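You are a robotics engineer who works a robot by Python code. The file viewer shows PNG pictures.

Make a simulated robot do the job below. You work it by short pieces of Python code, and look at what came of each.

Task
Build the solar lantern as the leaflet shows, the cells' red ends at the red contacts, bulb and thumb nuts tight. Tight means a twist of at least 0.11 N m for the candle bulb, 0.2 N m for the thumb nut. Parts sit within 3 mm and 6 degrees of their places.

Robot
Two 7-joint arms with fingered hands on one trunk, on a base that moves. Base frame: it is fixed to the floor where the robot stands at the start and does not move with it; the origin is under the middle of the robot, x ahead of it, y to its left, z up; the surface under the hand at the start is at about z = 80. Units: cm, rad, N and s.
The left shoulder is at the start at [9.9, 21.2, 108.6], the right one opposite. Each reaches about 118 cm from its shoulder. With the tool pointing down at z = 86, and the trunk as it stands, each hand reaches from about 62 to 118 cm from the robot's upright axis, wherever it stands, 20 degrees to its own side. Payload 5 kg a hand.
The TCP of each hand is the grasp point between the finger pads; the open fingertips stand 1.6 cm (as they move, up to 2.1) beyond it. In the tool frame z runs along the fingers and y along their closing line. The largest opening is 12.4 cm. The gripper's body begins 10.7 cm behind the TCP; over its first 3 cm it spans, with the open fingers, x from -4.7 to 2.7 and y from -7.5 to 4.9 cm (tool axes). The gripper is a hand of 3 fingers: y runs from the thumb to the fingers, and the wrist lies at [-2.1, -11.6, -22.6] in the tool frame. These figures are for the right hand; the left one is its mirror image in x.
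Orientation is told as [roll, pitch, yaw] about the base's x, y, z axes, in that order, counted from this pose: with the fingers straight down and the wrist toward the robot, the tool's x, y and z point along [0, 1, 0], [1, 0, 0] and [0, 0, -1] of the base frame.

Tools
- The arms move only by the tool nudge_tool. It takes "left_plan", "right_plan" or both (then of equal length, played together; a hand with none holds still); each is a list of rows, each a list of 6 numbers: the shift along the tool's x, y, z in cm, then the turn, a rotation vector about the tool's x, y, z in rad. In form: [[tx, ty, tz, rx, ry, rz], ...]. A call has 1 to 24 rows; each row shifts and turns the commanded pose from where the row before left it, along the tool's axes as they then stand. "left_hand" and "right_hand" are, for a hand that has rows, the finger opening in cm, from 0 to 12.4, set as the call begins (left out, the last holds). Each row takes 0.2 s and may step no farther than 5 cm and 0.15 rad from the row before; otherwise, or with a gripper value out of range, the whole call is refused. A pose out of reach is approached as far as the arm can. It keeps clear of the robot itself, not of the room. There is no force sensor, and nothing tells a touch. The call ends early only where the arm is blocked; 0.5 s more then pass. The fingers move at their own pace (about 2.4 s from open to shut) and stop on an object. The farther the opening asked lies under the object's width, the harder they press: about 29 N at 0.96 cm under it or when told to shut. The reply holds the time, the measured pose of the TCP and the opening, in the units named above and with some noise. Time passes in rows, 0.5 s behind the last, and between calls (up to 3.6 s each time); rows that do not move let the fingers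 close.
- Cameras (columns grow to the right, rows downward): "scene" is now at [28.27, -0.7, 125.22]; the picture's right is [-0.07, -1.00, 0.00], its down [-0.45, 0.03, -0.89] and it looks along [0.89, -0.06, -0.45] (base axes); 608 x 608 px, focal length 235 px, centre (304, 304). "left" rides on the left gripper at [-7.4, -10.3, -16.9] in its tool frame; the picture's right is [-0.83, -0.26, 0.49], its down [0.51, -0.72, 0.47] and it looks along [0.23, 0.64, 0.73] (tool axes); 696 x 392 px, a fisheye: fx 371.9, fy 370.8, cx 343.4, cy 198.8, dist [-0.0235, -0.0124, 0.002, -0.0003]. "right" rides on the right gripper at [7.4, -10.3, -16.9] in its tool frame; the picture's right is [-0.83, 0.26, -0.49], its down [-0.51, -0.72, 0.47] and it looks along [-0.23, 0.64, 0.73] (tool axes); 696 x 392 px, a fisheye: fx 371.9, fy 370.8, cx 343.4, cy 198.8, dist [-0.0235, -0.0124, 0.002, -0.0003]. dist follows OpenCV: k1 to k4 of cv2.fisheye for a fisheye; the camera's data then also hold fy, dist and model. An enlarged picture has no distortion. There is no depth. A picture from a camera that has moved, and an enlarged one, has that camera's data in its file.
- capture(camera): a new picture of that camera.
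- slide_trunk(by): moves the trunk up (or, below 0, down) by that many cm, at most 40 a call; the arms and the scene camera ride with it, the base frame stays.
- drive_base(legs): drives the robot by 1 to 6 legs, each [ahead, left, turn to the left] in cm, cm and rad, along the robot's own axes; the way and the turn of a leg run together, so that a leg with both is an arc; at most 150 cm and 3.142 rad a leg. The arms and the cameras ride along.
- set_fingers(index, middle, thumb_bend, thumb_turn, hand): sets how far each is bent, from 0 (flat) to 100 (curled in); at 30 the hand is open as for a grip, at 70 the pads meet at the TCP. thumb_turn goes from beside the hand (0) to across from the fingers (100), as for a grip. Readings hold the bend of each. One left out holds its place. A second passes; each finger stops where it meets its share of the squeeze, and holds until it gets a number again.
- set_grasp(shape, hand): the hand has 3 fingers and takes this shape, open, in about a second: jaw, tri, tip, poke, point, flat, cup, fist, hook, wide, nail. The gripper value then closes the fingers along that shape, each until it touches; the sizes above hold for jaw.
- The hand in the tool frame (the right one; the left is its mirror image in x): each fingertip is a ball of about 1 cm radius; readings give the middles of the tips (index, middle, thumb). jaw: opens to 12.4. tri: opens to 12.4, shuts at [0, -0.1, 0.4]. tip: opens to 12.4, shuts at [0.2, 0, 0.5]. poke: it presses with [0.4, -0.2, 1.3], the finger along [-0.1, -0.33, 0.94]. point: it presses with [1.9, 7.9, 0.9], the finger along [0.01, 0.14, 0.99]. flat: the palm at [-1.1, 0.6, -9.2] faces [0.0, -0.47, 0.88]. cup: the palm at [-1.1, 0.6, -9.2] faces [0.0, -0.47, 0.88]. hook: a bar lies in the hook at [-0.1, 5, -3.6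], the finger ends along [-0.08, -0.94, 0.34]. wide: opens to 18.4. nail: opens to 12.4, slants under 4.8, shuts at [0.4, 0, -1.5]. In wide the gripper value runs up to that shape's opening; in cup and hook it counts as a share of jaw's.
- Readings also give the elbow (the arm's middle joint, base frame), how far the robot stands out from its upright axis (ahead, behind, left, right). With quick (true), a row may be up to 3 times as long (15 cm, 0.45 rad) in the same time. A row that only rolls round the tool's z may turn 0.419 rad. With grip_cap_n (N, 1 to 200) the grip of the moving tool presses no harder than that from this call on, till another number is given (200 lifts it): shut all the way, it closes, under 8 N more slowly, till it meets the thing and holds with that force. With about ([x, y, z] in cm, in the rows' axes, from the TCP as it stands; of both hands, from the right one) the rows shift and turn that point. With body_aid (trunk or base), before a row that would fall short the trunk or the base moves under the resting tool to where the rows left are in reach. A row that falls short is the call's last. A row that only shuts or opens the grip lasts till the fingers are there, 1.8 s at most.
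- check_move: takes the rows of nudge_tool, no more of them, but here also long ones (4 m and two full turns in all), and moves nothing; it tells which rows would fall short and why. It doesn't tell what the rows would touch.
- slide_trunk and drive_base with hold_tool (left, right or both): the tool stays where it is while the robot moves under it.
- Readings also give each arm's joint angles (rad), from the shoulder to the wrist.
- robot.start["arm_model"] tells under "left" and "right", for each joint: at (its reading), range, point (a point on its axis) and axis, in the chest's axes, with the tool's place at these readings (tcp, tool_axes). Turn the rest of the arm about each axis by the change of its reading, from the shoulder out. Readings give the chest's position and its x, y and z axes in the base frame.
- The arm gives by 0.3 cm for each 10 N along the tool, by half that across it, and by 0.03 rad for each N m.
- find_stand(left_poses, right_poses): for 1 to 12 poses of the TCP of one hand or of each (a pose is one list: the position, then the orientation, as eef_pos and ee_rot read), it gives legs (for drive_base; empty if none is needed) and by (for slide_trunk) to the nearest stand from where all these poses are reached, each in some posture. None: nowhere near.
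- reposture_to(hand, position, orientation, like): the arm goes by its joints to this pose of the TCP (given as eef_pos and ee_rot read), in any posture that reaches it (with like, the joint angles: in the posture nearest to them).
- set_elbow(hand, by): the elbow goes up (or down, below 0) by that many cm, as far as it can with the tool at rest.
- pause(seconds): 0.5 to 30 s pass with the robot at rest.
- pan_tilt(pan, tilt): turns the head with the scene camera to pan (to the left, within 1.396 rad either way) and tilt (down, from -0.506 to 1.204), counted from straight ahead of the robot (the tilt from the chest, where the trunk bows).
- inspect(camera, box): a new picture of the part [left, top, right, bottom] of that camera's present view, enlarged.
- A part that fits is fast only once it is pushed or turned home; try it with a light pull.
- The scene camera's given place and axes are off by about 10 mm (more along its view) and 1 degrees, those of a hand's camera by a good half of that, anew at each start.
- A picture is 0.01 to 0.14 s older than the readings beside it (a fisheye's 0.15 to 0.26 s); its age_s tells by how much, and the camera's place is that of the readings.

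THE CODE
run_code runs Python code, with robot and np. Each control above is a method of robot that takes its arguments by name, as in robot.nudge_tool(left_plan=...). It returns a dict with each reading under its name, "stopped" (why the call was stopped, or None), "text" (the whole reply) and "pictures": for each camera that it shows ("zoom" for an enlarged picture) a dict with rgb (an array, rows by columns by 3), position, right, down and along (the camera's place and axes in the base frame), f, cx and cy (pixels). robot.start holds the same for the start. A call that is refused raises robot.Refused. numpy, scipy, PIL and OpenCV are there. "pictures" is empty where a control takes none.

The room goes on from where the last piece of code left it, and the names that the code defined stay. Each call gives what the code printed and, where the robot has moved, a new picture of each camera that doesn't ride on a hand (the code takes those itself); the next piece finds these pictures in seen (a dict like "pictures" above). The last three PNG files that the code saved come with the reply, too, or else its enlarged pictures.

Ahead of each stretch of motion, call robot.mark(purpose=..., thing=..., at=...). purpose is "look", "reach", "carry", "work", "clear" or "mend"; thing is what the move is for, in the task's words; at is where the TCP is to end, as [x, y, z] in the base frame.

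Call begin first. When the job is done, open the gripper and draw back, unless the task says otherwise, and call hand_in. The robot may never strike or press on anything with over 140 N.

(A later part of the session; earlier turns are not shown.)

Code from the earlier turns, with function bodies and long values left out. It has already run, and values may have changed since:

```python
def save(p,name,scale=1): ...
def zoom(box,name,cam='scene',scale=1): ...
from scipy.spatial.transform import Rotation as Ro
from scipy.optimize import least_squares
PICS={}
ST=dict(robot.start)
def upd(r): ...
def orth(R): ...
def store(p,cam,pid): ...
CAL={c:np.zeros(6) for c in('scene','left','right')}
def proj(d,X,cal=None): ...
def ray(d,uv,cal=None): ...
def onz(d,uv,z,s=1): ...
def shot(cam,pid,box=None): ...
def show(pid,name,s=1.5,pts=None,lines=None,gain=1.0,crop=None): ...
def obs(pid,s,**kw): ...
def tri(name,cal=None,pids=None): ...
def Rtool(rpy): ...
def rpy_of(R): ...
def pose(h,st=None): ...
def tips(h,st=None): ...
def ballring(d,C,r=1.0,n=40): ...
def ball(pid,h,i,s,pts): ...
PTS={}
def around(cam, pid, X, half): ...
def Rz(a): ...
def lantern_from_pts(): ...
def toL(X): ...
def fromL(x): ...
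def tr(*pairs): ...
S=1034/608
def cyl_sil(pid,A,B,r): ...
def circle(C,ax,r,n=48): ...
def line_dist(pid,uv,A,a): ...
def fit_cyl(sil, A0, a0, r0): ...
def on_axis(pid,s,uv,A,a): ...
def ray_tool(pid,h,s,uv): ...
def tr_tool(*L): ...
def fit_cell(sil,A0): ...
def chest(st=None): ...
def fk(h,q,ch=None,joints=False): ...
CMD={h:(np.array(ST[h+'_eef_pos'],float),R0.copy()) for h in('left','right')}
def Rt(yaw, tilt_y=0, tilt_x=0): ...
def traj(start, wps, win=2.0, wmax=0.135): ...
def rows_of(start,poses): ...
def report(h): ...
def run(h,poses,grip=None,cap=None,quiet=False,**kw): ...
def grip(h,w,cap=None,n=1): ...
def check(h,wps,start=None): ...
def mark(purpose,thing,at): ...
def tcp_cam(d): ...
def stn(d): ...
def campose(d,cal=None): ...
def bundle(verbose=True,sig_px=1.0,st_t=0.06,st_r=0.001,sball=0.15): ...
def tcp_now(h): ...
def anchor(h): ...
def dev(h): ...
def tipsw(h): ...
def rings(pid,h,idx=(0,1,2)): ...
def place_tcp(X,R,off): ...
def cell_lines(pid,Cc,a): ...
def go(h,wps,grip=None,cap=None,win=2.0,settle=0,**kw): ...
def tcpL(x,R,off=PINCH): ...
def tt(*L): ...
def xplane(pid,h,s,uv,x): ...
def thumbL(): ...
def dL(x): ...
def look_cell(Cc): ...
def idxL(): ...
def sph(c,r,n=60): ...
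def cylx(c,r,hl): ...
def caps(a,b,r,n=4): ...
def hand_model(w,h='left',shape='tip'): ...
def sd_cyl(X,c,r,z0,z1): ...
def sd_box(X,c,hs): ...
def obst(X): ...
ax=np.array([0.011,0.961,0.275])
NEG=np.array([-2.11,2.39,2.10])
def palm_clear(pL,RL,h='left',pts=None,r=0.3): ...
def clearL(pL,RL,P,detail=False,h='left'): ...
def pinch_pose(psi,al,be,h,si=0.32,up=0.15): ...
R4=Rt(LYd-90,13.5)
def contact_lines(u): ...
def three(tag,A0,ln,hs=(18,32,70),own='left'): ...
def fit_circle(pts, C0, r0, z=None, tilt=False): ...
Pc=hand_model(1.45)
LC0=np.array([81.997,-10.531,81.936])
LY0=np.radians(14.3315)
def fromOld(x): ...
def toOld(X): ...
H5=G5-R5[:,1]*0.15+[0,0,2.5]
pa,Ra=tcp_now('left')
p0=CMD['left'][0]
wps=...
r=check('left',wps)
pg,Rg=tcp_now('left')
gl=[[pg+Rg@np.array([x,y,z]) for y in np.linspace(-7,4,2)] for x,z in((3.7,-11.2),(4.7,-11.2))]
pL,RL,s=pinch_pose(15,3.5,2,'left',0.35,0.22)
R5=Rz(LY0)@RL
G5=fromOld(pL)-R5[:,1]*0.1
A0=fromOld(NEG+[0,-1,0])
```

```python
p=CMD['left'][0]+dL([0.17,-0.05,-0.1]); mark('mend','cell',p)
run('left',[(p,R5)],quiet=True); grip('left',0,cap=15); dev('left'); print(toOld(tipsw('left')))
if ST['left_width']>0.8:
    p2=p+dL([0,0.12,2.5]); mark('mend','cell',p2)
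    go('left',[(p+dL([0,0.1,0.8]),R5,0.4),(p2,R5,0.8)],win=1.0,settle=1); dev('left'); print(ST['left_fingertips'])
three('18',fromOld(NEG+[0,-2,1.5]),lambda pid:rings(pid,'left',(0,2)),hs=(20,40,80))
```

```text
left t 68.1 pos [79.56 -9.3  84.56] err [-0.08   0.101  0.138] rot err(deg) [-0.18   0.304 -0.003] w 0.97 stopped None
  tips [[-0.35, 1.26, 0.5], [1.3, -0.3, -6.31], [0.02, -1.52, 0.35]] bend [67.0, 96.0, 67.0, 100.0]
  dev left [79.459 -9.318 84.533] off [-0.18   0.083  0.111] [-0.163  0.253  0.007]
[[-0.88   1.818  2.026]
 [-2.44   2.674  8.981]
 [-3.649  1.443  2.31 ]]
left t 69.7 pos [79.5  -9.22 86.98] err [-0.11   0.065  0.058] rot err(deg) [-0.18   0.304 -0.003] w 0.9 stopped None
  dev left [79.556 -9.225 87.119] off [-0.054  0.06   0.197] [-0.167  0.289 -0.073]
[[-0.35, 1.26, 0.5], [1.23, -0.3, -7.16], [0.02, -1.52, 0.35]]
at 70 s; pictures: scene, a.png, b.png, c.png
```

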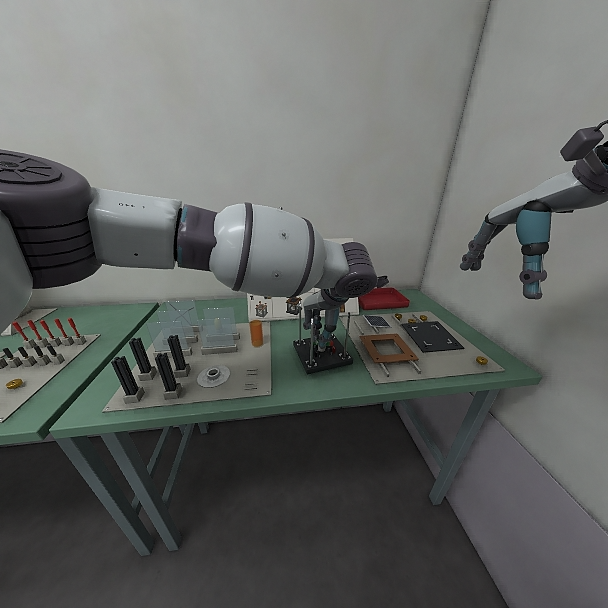

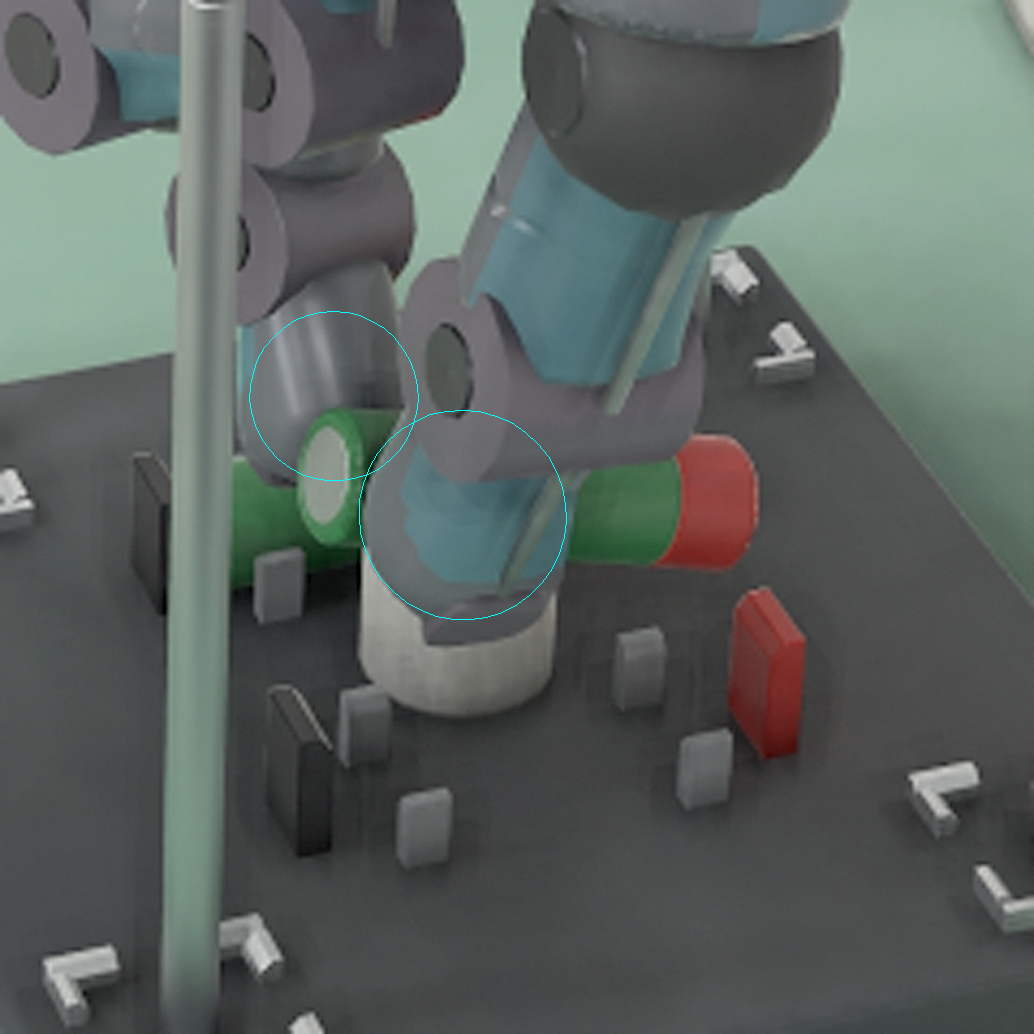

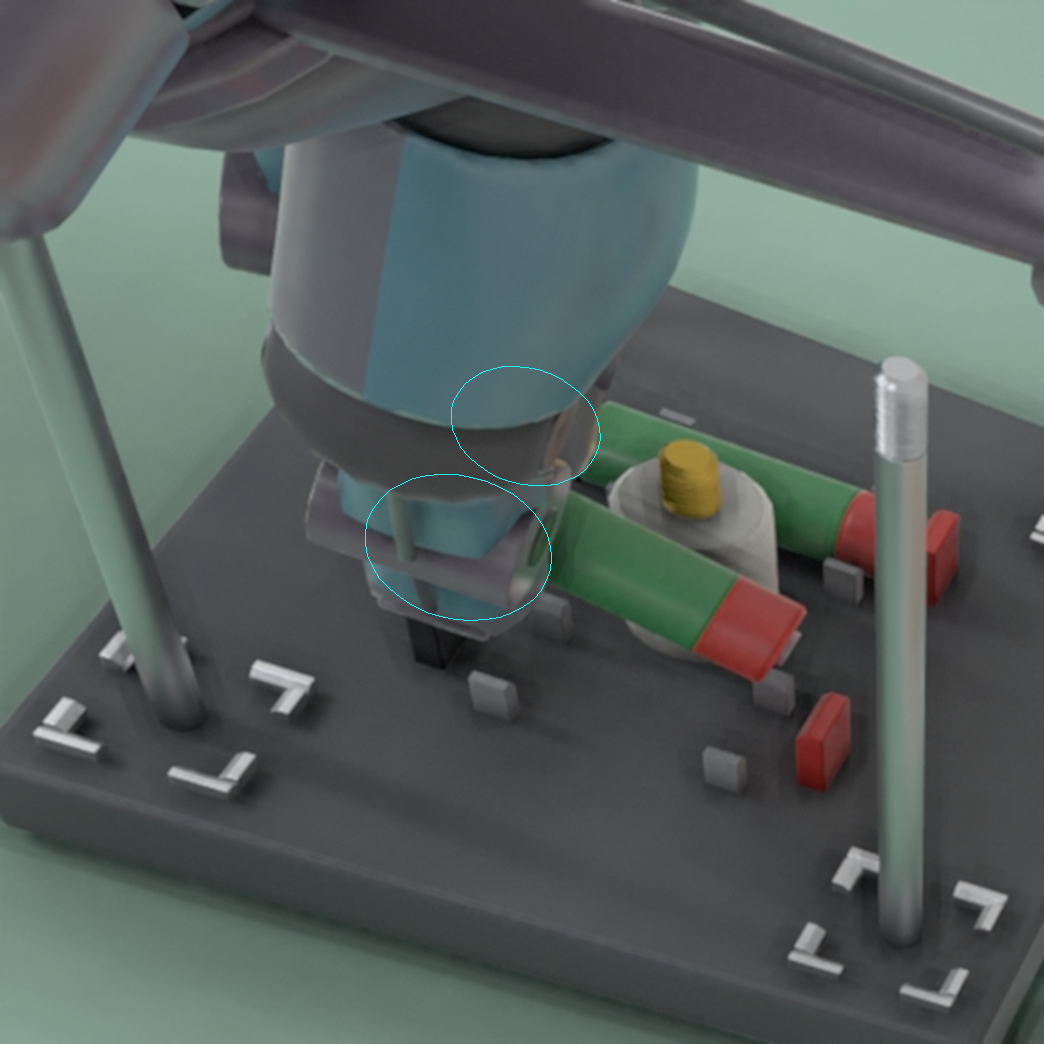

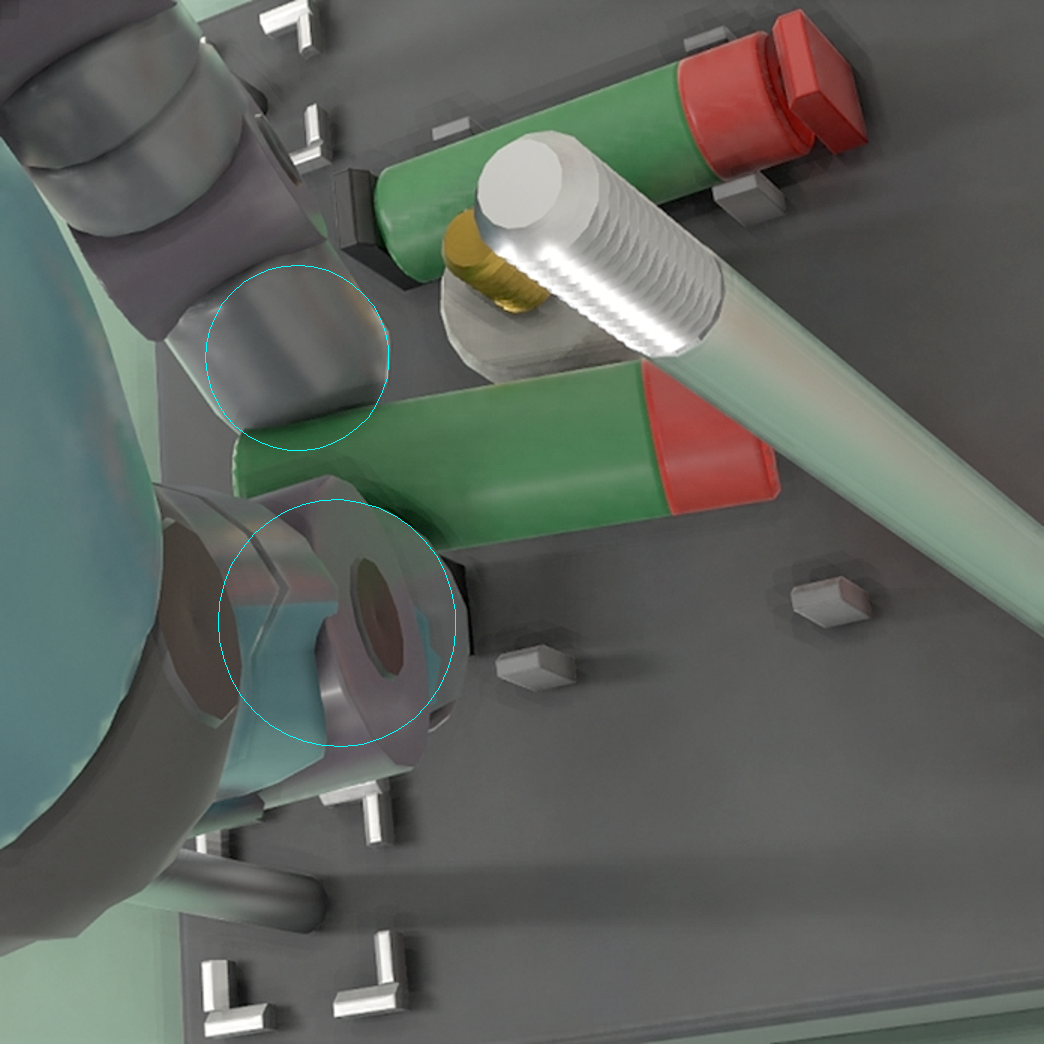

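```python
pg,Rg=tcp_now('left')
c=fit_cyl([('s18',S,[(345,408),(700,435),(350,546),(660,565)]),('r18',1.5,[(575,495),(738,575),(560,585),(695,650)]),('l18',1.5,[(380,405),(642,360),(445,551),(672,514)])],fromOld(NEG-ax*2.5+[0,0.1,2.5]),Rz(LY0)@ax,0.705)
print(toOld(c[0]),c[1]@Rz(LY0),c[2],c[3])
e1=on_axis('s18',S,(326,476),c[0],c[1]); e2=on_axis('l18',1.5,(657,437),c[0],c[1]); e3=on_axis('r18',1.5,(716.5,612.5),c[0],c[1])
print('neg',toOld(e1),'ring->neg',toOld(e2+3.92*c[1]),toOld(e3+3.92*c[1]),'tips',toOld(tipsw('left')))
```

```text
[-2.147  0.086  3.917] [-0.009  0.956  0.294] 0.7071342890514258 [ 0.029  0.031 -0.003 -0.019 -0.085 -0.068  0.032  0.038  0.053  0.046 -0.023 -0.03 ]
neg [-2.17   2.518  4.665] ring->neg [-2.169  2.461  4.648] [-2.17   2.507  4.662] tips [[-0.764  1.883  4.612]
 [-2.253  2.631 12.411]
 [-3.533  1.511  4.897]]
at 70 s; pictures: none, as the robot has not moved
```

```python
anchor('left'); pg,Rg=CMD['left']
Pw=tipsw('left')[[0,2]].mean(0); Pt=Rg.T@(Pw-pg); print(toOld(Pw))
Ry=Rz(np.radians(7))@Rg; E=np.array([-2.33,-2.87,1.8]); dirv=Rz(np.radians(7.5))@np.array([0,1,0.])
def arc(th,dz=0):
    t=np.radians(th); return E+dirv*(4.27*np.cos(t)-1.025*np.sin(t))+[0,0,4.27*np.sin(t)+1.025*np.cos(t)+dz]
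Pc2=hand_model(0.95)
for th in(17,9,-1):
    pl=arc(th)-Rz(LY0).T@Ry@Pt; print(th,arc(th),clearL(pl,Rz(LY0).T@Ry,Pc2,True))
wps=[(fromOld(arc(17,0.55))-Ry@Pt,Ry,0.6),(fromOld(arc(17))-Ry@Pt,Ry,0.3),(fromOld(arc(8,-0.05))-Ry@Pt,Ry,0.3),(fromOld(arc(-0.5,-0.1))-Ry@Pt,Ry,0.3)]
mark('mend','cell',wps[-1][0])
go('left',wps,win=1.0,settle=1); dev('left'); print(ST['left_fingertips'],toOld(tipsw('left')))
three('19',fromOld([-2.3,0,2.3]),lambda pid:None,hs=(20,40,80))
```

```text
anchor left [79.556 -9.225 87.119] shift [-0.054  0.06   0.197] [-0.167  0.289 -0.073]
[-2.149  1.697  4.755]
17 [-2.824  0.881  4.029] {'itip': (0.31, 'socket'), 'idist': (0.42, 'socket'), 'iprox': (0.91, 'socket'), 'ttip': (2.22, 'socket'), 'tdist': (2.24, 'rod'), 'tbase': (1.24, 'rod'), 'mid': (1.95, 'rod'), 'palm': (1.07, 'rod')}
9 [-2.86   1.152  3.48 ] {'itip': (0.24, 'socket'), 'idist': (0.33, 'socket'), 'iprox': (0.84, 'socket'), 'ttip': (1.73, 'peg'), 'tdist': (1.87, 'peg'), 'tbase': (1.46, 'rod'), 'mid': (1.7, 'rod'), 'palm': (0.62, 'rod')}
-1 [-2.89   1.381  2.75 ] {'itip': (0.23, 'contact'), 'idist': (0.32, 'socket'), 'iprox': (0.8, 'socket'), 'ttip': (1.07, 'peg'), 'tdist': (1.13, 'peg'), 'tbase': (1.69, 'rod'), 'mid': (1.5, 'rod'), 'palm': (0.3, 'rod')}
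left t 72.1 pos [78.82 -9.75 85.1 ] err [-0.075 -0.033  0.048] rot err(deg) [0.124 0.115 0.11 ] w 0.93 stopped None
  dev left [78.948 -9.661 85.089] off [0.053 0.057 0.037] [ 0.073 -0.088  0.149]
[[-0.3, 1.37, 0.46], [1.23, -0.3, -7.16], [0.02, -1.52, 0.35]] [[-1.385  1.857  2.623]
 [-3.056  2.322 10.381]
 [-4.173  1.057  2.864]]
at 72 s; pictures: scene, a.png, b.png, c.png
```

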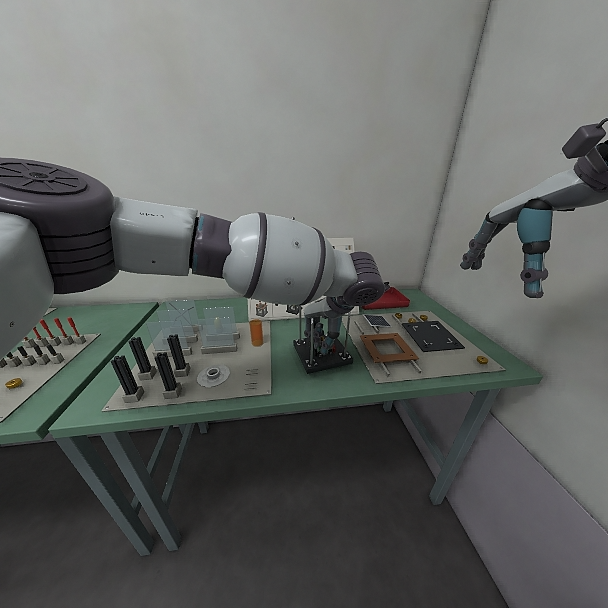

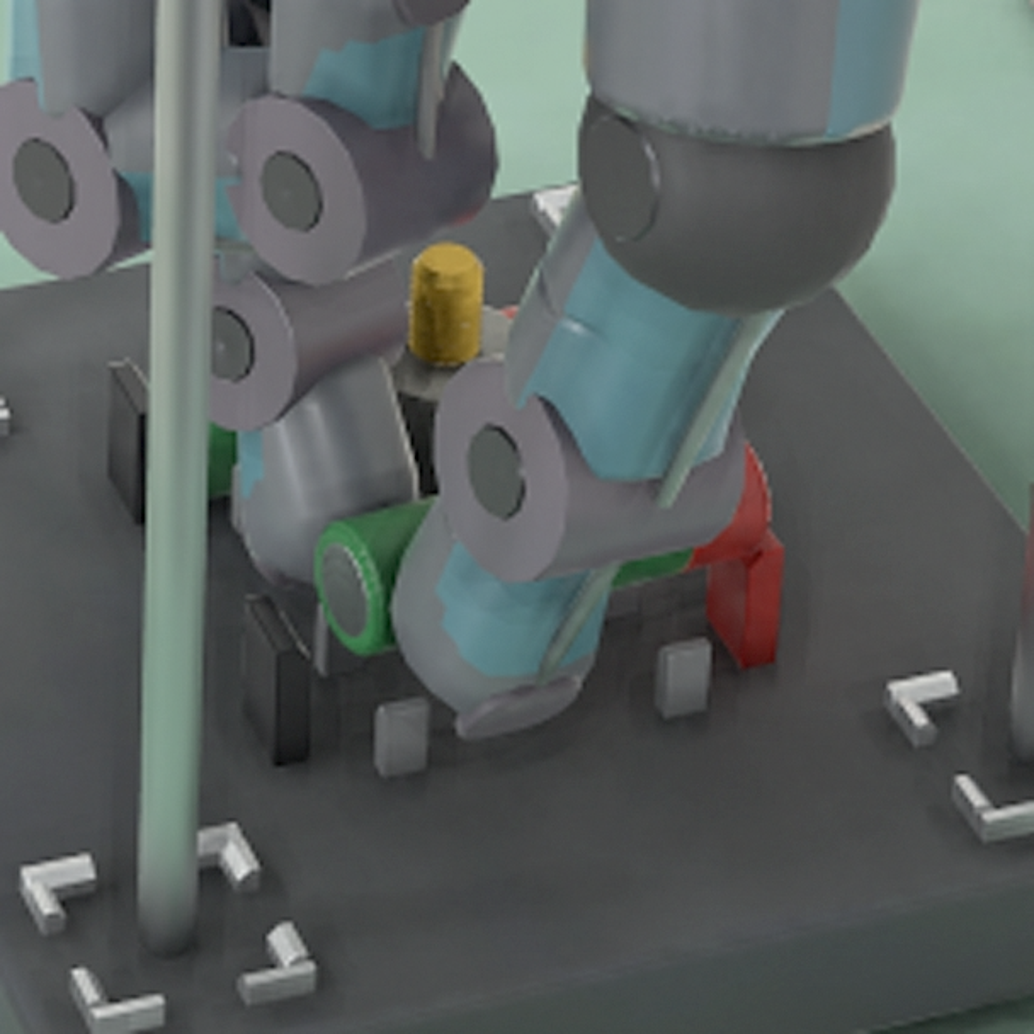

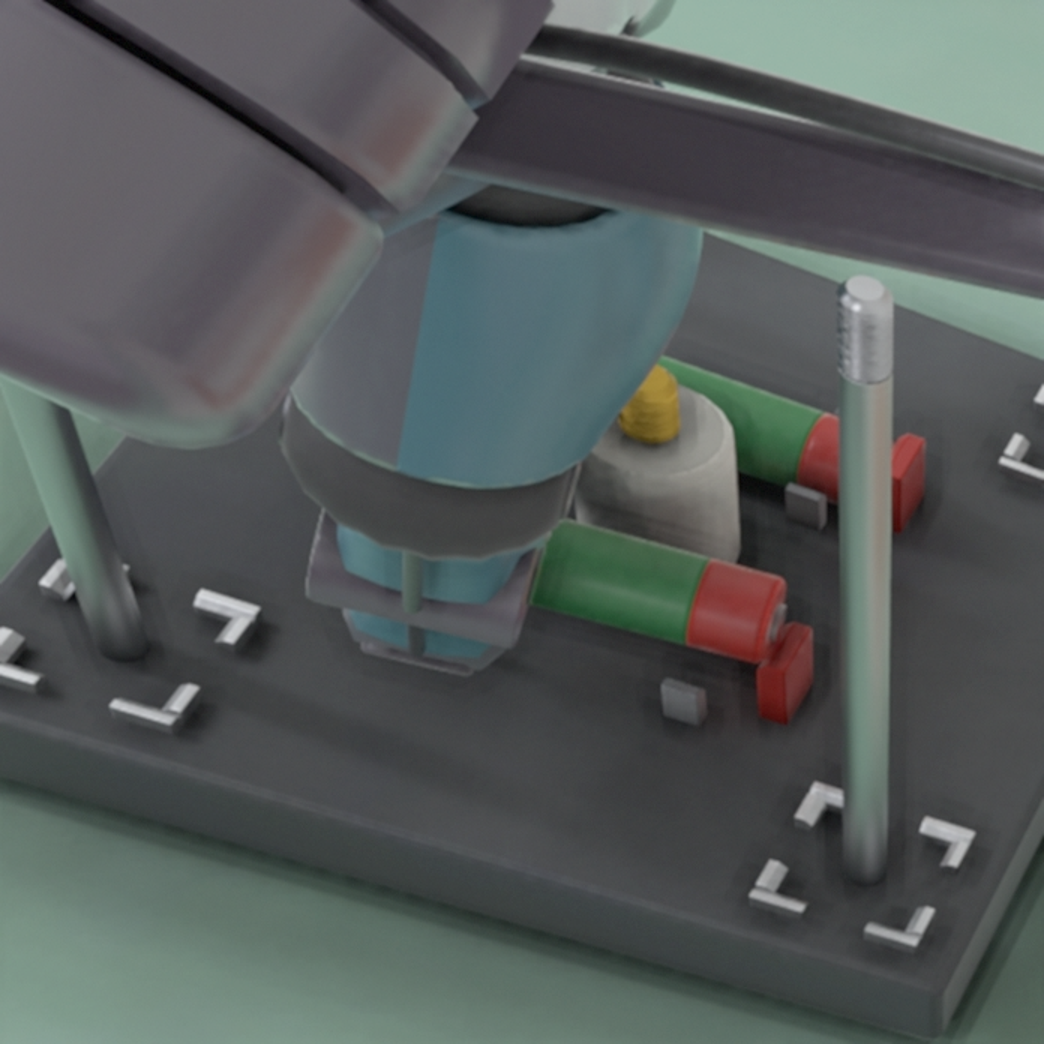

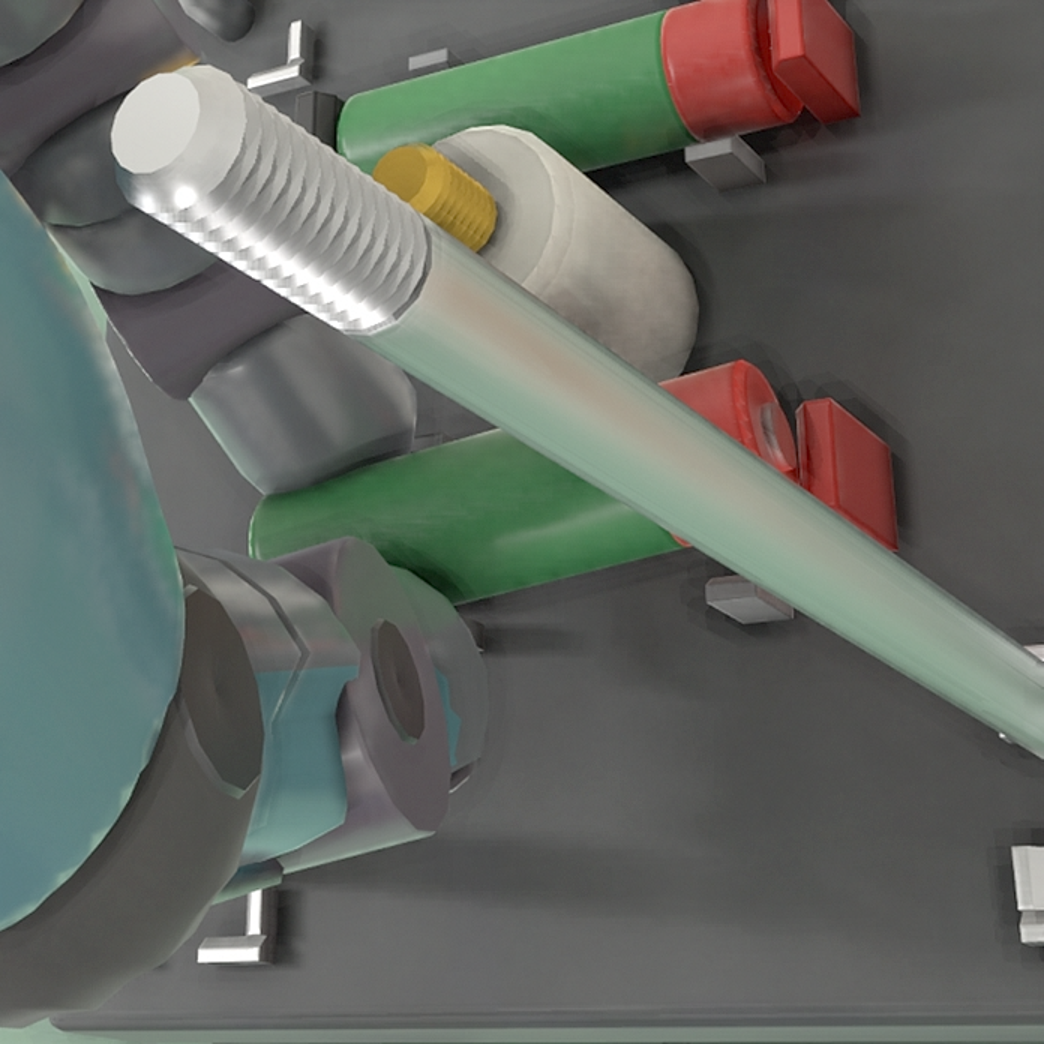

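```python
pg,Rg=tcp_now('left')
c=fit_cyl([('s19',S,[(345,519),(425,503),(375,654),(690,569)]),('r19',1.5,[(565,519),(708,559),(535,606),(688,643)]),('l19',1.5,[(275,494),(495,429),(740,361),(460,604),(675,547)])],fromOld([-2.6,-0.3,2.45]),Rz(LY0)@dirv,0.705)
print(toOld(c[0]),c[1]@Rz(LY0),c[2],c[3])
e1=on_axis('s19',S,(343,592),c[0],c[1]); e3=on_axis('r19',1.5,(698,601),c[0],c[1]); e2=on_axis('l19',1.5,(772,432),c[0],c[1])
print('neg',toOld(e1),'ring->neg',toOld(e3+3.92*c[1]),'nub->neg',toOld(e2+5.05*c[1]))
```

```text
[-2.485 -0.285  2.25 ] [-0.137  0.989  0.048] 0.7117368190923931 [ 0.017 -0.03   0.006  0.003  0.027 -0.012 -0.006 -0.021 -0.004  0.011 -0.01   0.019  0.   ]
neg [-2.836  2.255  2.373] ring->neg [-2.85   2.352  2.378] nub->neg [-2.848  2.338  2.377]
at 72 s; pictures: none, as the robot has not moved
```

```python
Cw=(e1+e3+3.92*c[1]+e2+5.05*c[1])/3-2.525*c[1]; cell_t=Rg.T@(Cw-pg); cell_a=Rg.T@c[1]
anchor('left')
R6=Rz(np.radians(-7.9))@Ro.from_rotvec(Rz(LY0)[:,0]*np.radians(-0.75)).as_matrix()@Rg
print((R6@cell_a)@Rz(LY0))
pa=fromOld([-2.22,-0.03,2.42])-R6@cell_t; pb=fromOld([-2.22,-0.03,1.8])-R6@cell_t
print(clearL(toOld(pb),Rz(LY0).T@R6,Pc2,True))
mark('mend','cell',pb)
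go('left',[(pa,R6,0.3,0.05),(pb,R6,0.25)],win=1.0,settle=2); dev('left'); print(ST['left_fingertips'])
pg,Rg=tcp_now('left'); print(toOld(pg+Rg@cell_t))
A0=fromOld([-2.22,-0.03,1.8]); a0=R6@cell_a
three('20',A0,lambda pid:cell_lines(pid,A0,a0),hs=(20,40,80))
```

```text
anchor left [78.948 -9.661 85.089] shift [0.053 0.057 0.037] [ 0.073 -0.088  0.149]
[0.    0.999 0.035]
{'itip': (0.1, 'socket'), 'idist': (-0.07, 'socket'), 'iprox': (0.33, 'socket'), 'ttip': (0.32, 'peg'), 'tdist': (0.52, 'peg'), 'tbase': (2.14, 'rod'), 'mid': (1.91, 'rod'), 'palm': (-0.18, 'rod')}
left t 74.0 pos [79.36 -9.29 84.49] err [-0.055  0.065 -0.121] rot err(deg) [-0.077  0.375  0.157] w 0.93 stopped None
  dev left [79.134 -9.379 84.582] off [-0.28  -0.024 -0.029] [-0.136  0.269  0.06 ]
[[-0.3, 1.37, 0.46], [1.23, -0.3, -7.16], [0.04, -1.36, 0.35]]
[-2.5    0.015  1.773]
at 74 s; pictures: scene, a.png, b.png, c.png
```

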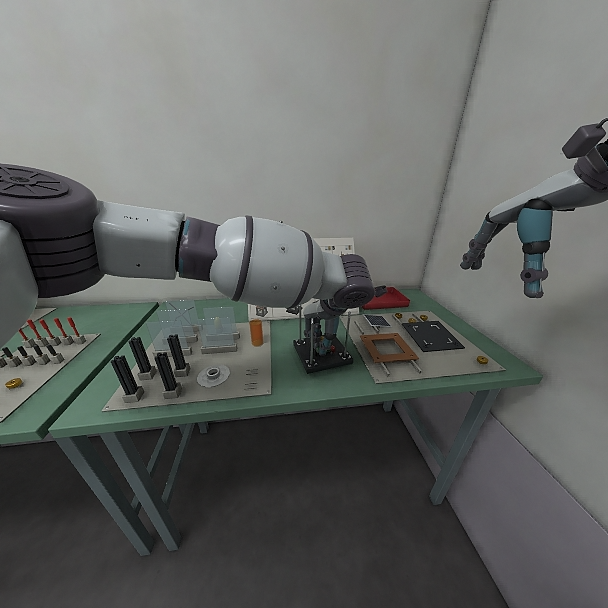

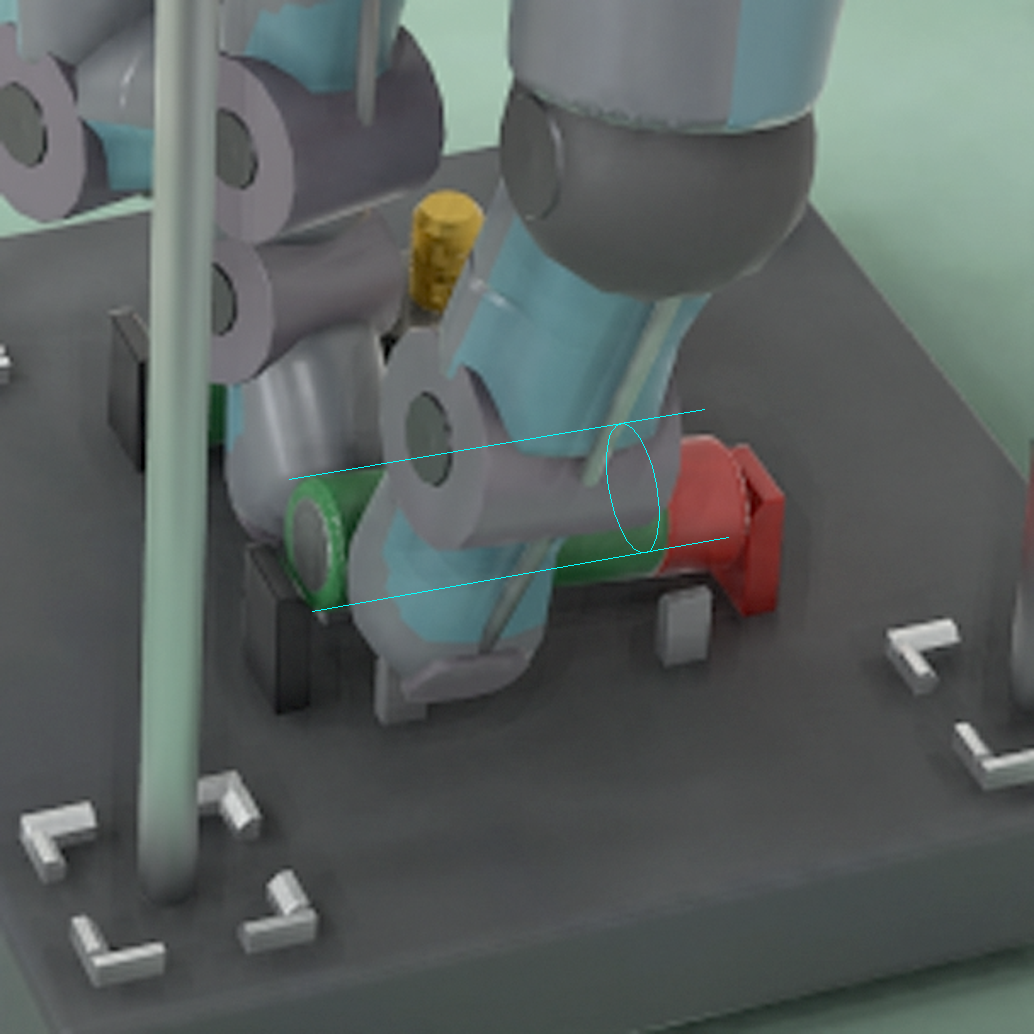

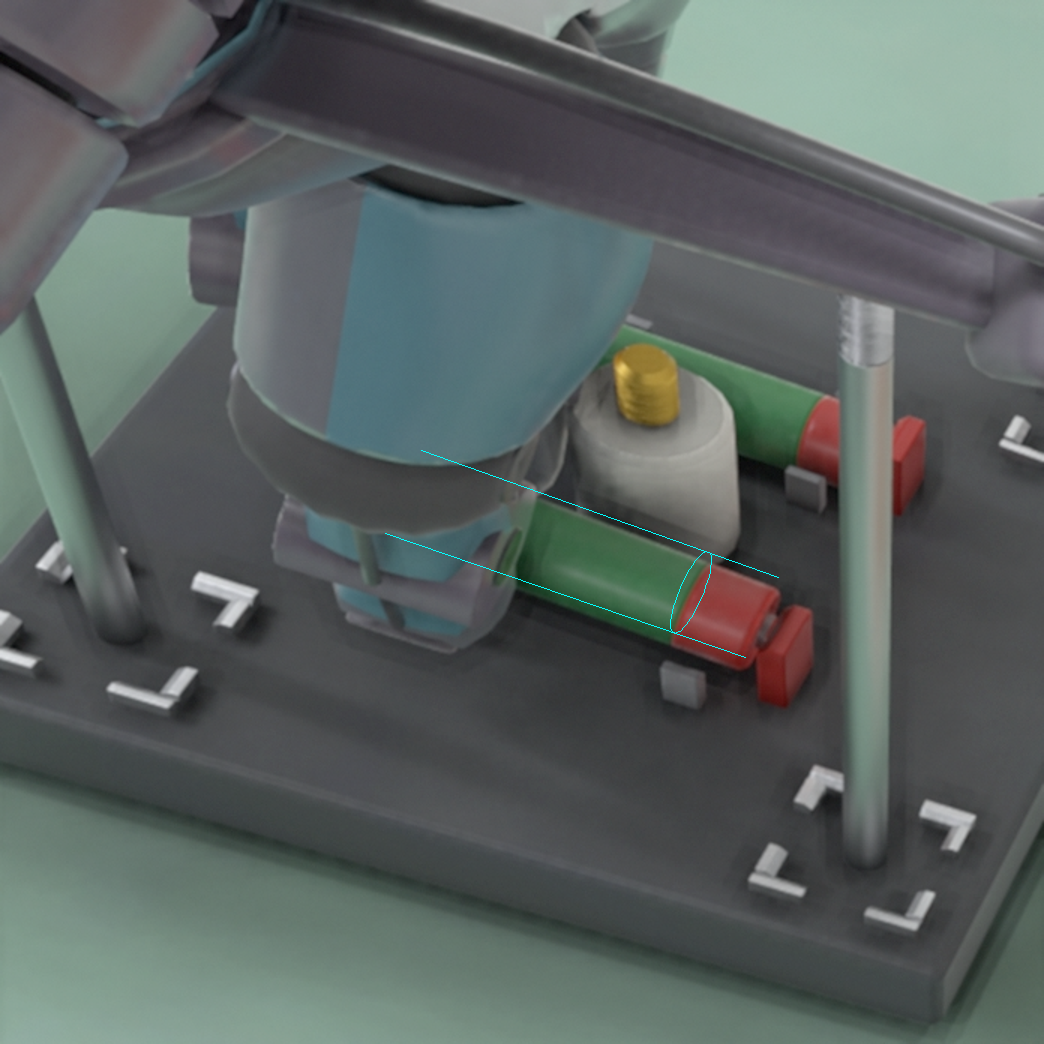

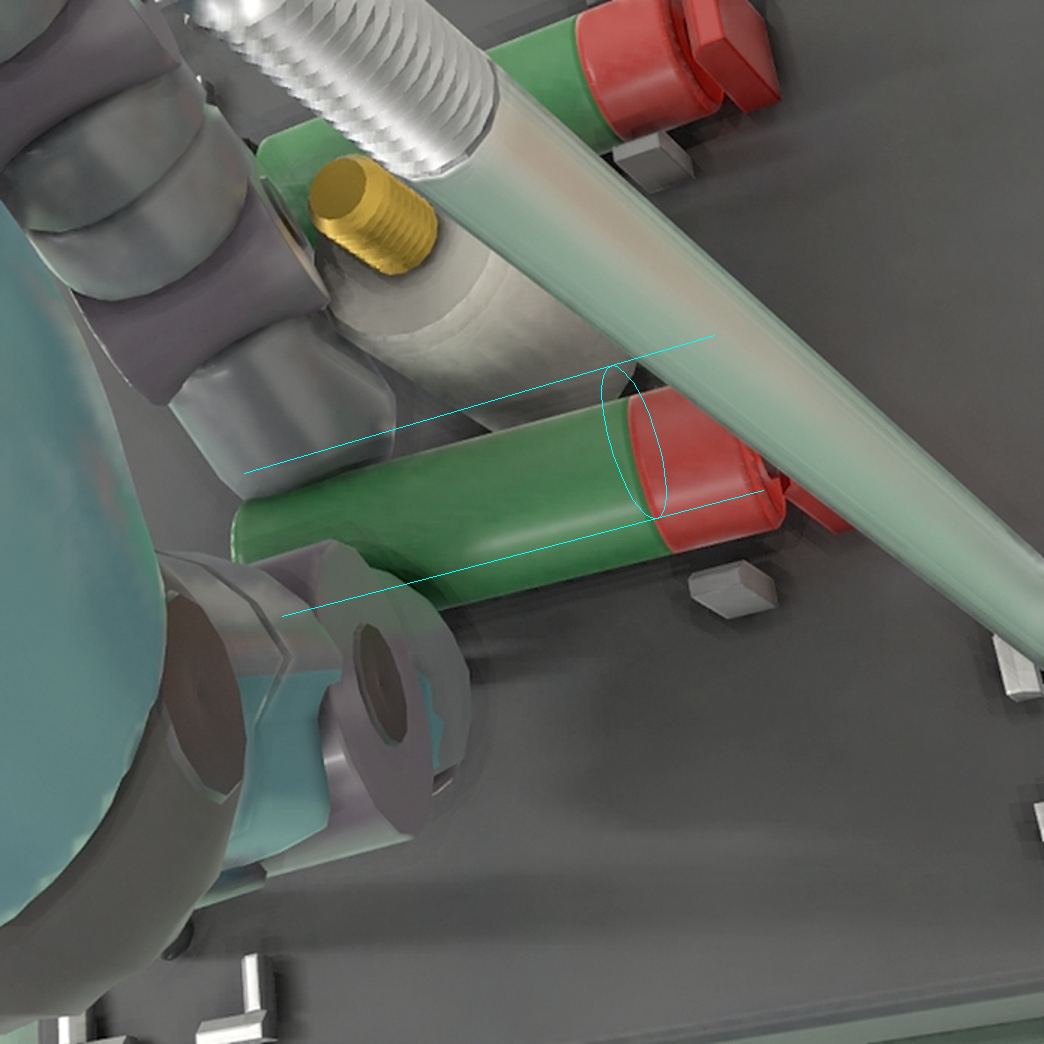

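```python
c=fit_cyl([('s20',S,[(320,475),(380,471),(690,436),(560,584),(660,572)]),('r20',1.5,[(545,498),(712,563),(520,589),(672,642)]),('l20',1.5,[(255,499),(490,433),(628,398),(440,610),(672,554)])],A0,a0,0.705)
print(toOld(c[0]),c[1]@Rz(LY0),c[2],c[3])
e1=on_axis('s20',S,(311,543),c[0],c[1]); e3=on_axis('r20',1.5,(692,602),c[0],c[1]); e2=on_axis('l20',1.5,(652,476),c[0],c[1])
print('neg',toOld(e1),'ring->neg',toOld(e3+3.92*c[1]),toOld(e2+3.92*c[1]),'red end',toOld(e3-1.08*c[1]))
```

```text
[-2.529 -0.034  1.909] [-0.032  0.992  0.124] 0.70866079681883 [-0.007 -0.036 -0.037  0.03   0.032  0.123  0.087 -0.069 -0.094 -0.038 -0.034 -0.064  0.041  0.067]
neg [-2.612  2.519  2.229] ring->neg [-2.607  2.39   2.212] [-2.607  2.38   2.211] red end [-2.448 -2.568  1.591]
at 74 s; pictures: none, as the robot has not moved
```

```python
for pid,s,uv in(('l20',1.5,(338,188)),('r20',1.5,(645,362)),('s20',S,(447,210)),('l19',1.5,(402,175)),('s19',S,(447,262))):
    print(pid,proj(pid,PTS['stud'])*s-uv,PICS[pid]['age_s'])
pg,Rg=tcp_now('left'); A1=pg+Rg@cell_t; a1=Rg@cell_a
three('21',fromOld([-2.3,0.3,1.8]),lambda pid:cell_lines(pid,A1,a1)+[circle(A1+2.525*a1,a1,0.705)],hs=(17,30,70))
```

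```text
l20 [ -0.045 -20.057] 0.178
r20 [ 4.978 -2.613] 0.24
s20 [-0.392 -2.861] 0.041
l19 [-4.905  2.392] 0.154
s19 [ 0.31  -3.366] 0.05
at 74 s; pictures: a.png, b.png, c.png
```

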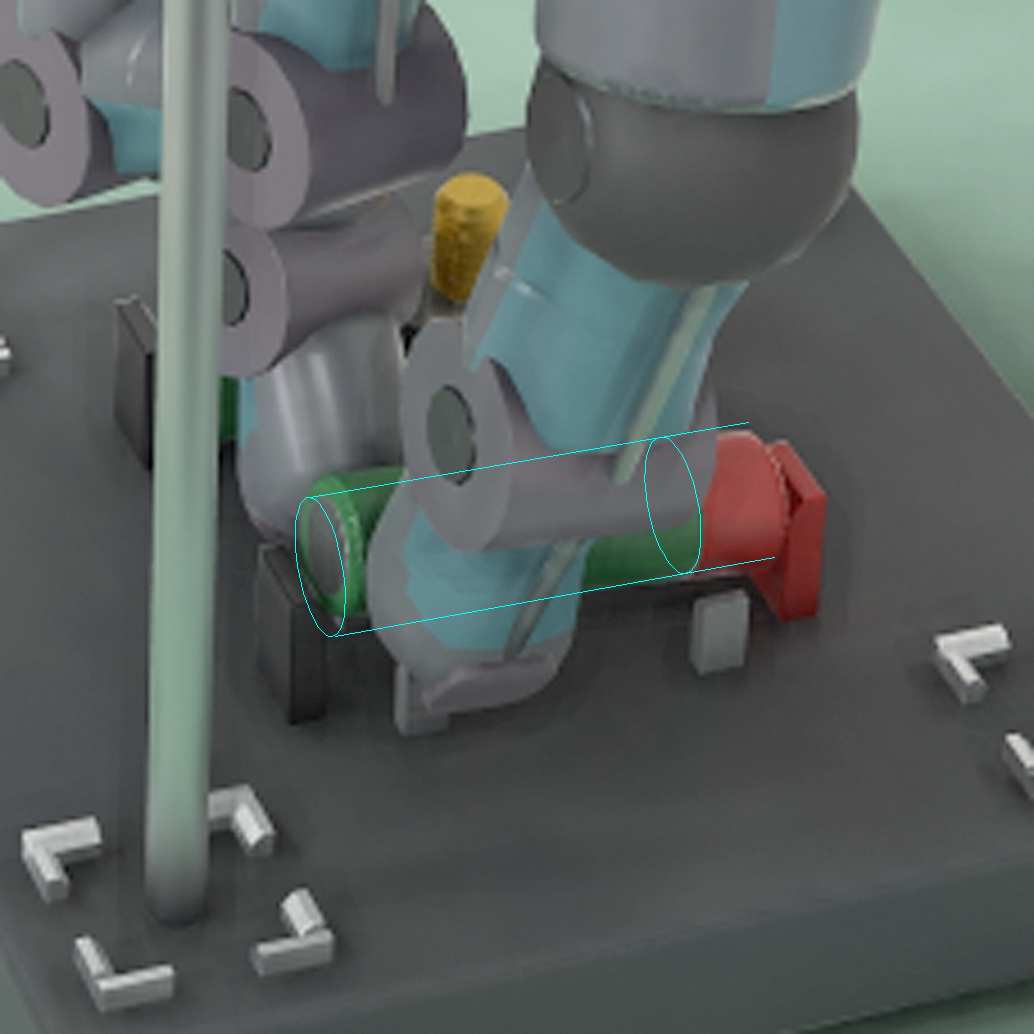

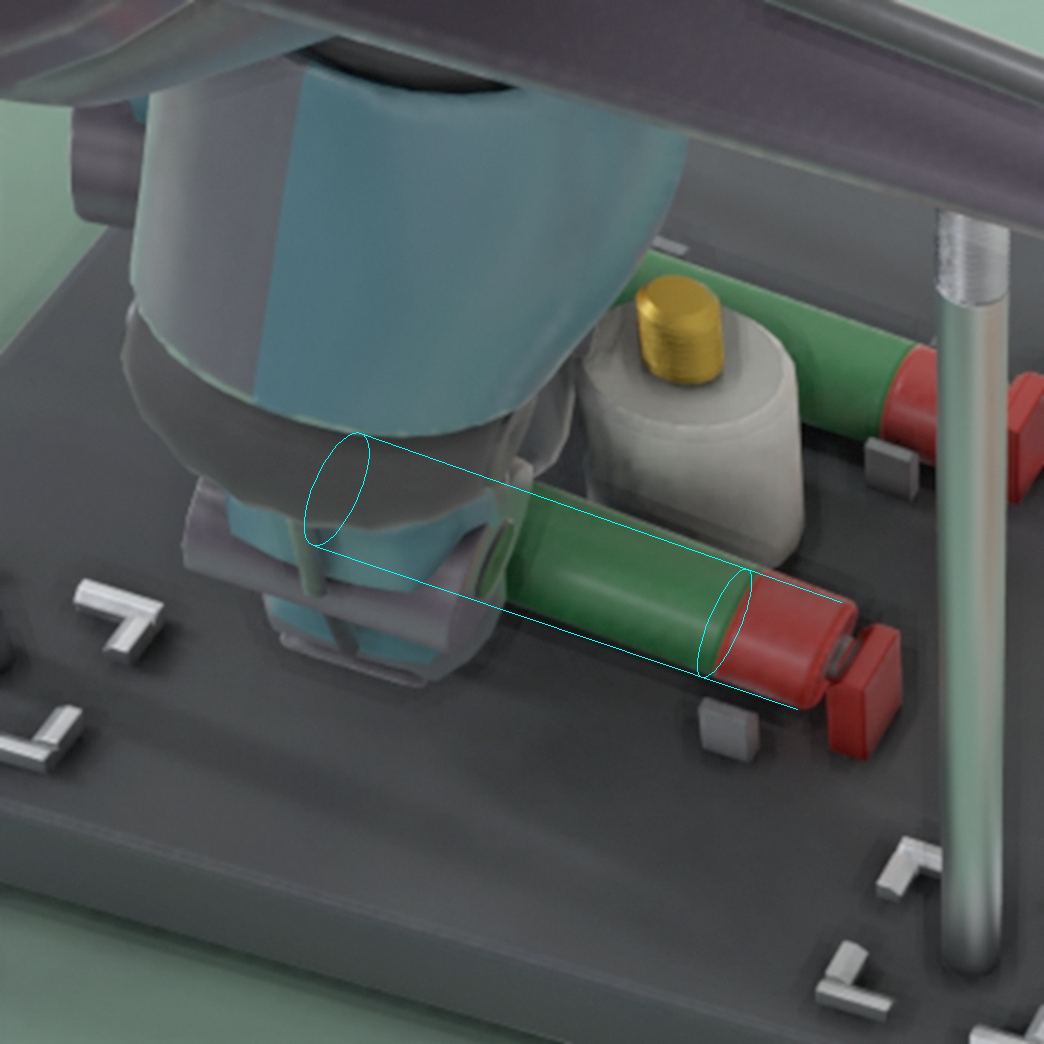

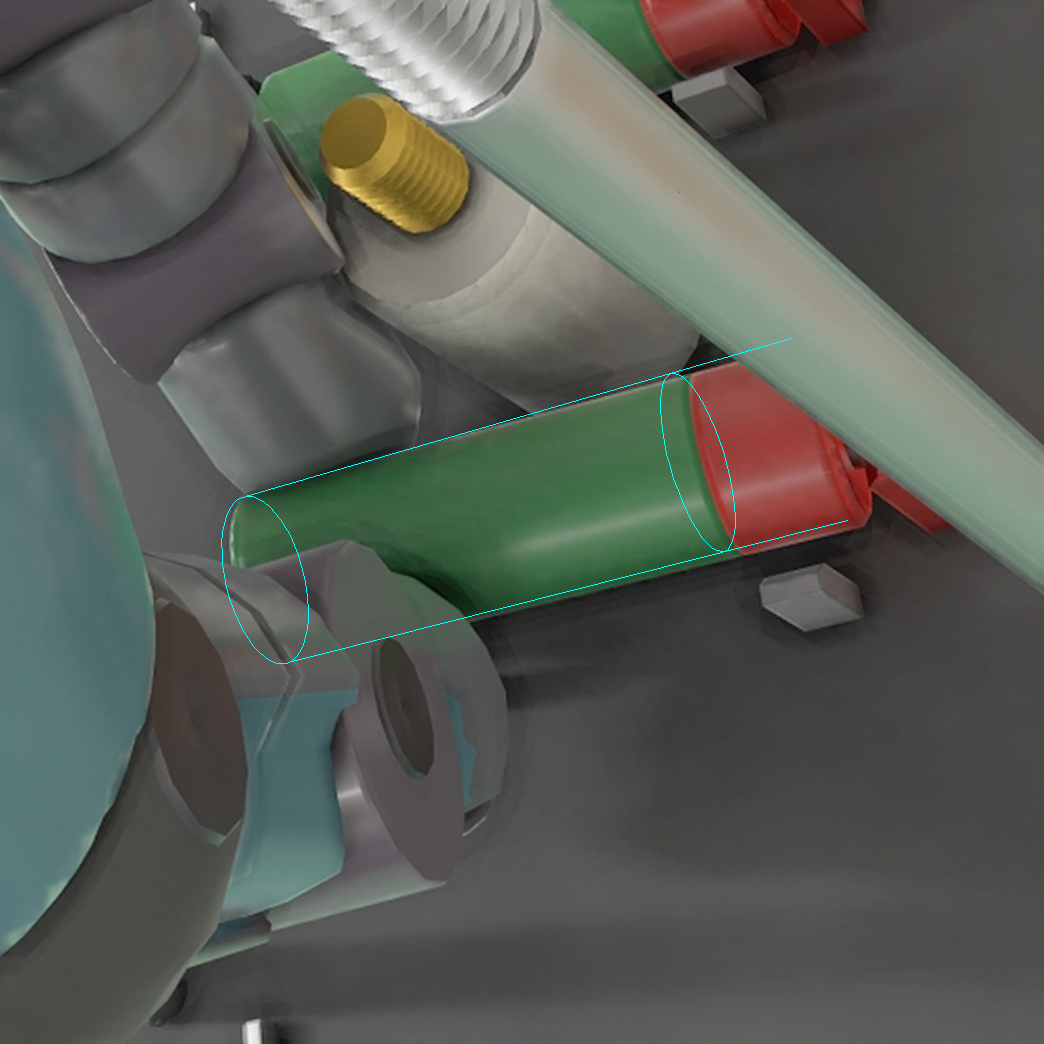

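```python
def fixst(pid,s,pairs,st=0.1,sr=0.0012,verbose=True):
    d=PICS[pid]; key=stn(d); x0=CAL.get(key,np.zeros(6))
    def f(x):
        cal={d['cam']:CAL[d['cam']],key:x}
        return np.r_[x[:3]/st,x[3:]/sr,np.concatenate([(proj(p2,X,cal)*s2-uv)/1.5 for p2,s2,X,uv in [(q if len(q)==4 else (pid,s,*q)) for q in pairs]])]
    q=least_squares(f,np.zeros(6)); CAL[key]=q.x
    if verbose: print('  fix',pid,q.x[:3],np.degrees(q.x[3:]),'res',np.round(q.fun[6:]*1.5,1))
fixst('l20',1.5,[(PTS['stud'],(338,188))]); fixst('r20',1.5,[(PTS['stud'],(645,362))]); fixst('s20',S,[(PTS['stud'],(447,210))])
c=fit_cyl([('s21',S,[(335,474),(400,468),(730,432),(590,588),(695,575)]),('r21',1.5,[(545,484),(760,567),(510,609),(712,680)]),('l21',1.5,[(250,496),(530,415),(690,374),(475,620),(735,557)])],A0,a0,0.705)
print(toOld(c[0]),c[1]@Rz(LY0),c[2],c[3])
e1=on_axis('s21',S,(327,547),c[0],c[1]); e3=on_axis('r21',1.5,(737,624),c[0],c[1]); e2=on_axis('l21',1.5,(713,466),c[0],c[1])
print('neg',toOld(e1),'ring->neg',toOld(e3+3.92*c[1]),toOld(e2+3.92*c[1]),'red end',toOld(e3-1.08*c[1]))
```

```text
fix l20 [ 0.155 -0.015  0.062] [ 0.003 -0.023 -0.014] res [-0.  -0.3]
  fix r20 [ 0.047 -0.02   0.02 ] [-0.003 -0.02  -0.013] res [ 0.1 -0.1]
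  fix s20 [0.011 0.002 0.015] [-0.001 -0.01   0.002] res [-0. -0.]
[-2.335 -0.028  1.756] [-0.03   0.992  0.123] 0.7263274996911943 [-0.003 -0.016 -0.027 -0.01  -0.013  0.055  0.029  0.019  0.    -0.021  0.004 -0.022 -0.008  0.012]
neg [-2.41   2.445  2.063] ring->neg [-2.409  2.417  2.06 ] [-2.409  2.428  2.061] red end [-2.259 -2.543  1.444]
at 74 s; pictures: none, as the robot has not moved
```

```python
p=CMD['left'][0]+dL([0.1,-0.02,-0.32]); mark('mend','cell',p)
go('left',[(p,None,0.2)],win=1.0,settle=1); dev('left'); print(ST['left_fingertips'])
A0=fromOld([-2.23,-0.03,1.45]); a0=Rz(LY0)@np.array([0,0.993,0.12])
three('22',fromOld([-2.3,0.3,1.8]),lambda pid:cell_lines(pid,A0,a0)+[circle(A0+2.48*a0,a0,0.705)],hs=(17,30,70))
```

```text
left t 74.9 pos [79.48 -9.32 84.2 ] err [-0.036  0.03  -0.091] rot err(deg) [-0.176  0.32  -0.124] w 0.92 stopped None
  dev left [79.327 -9.266 84.102] off [-0.189  0.084 -0.189] [-0.028  0.172 -0.057]
[[-0.3, 1.37, 0.46], [1.23, -0.3, -7.16], [-0.02, -1.51, 0.36]]
at 75 s; pictures: scene, a.png, b.png, c.png
```

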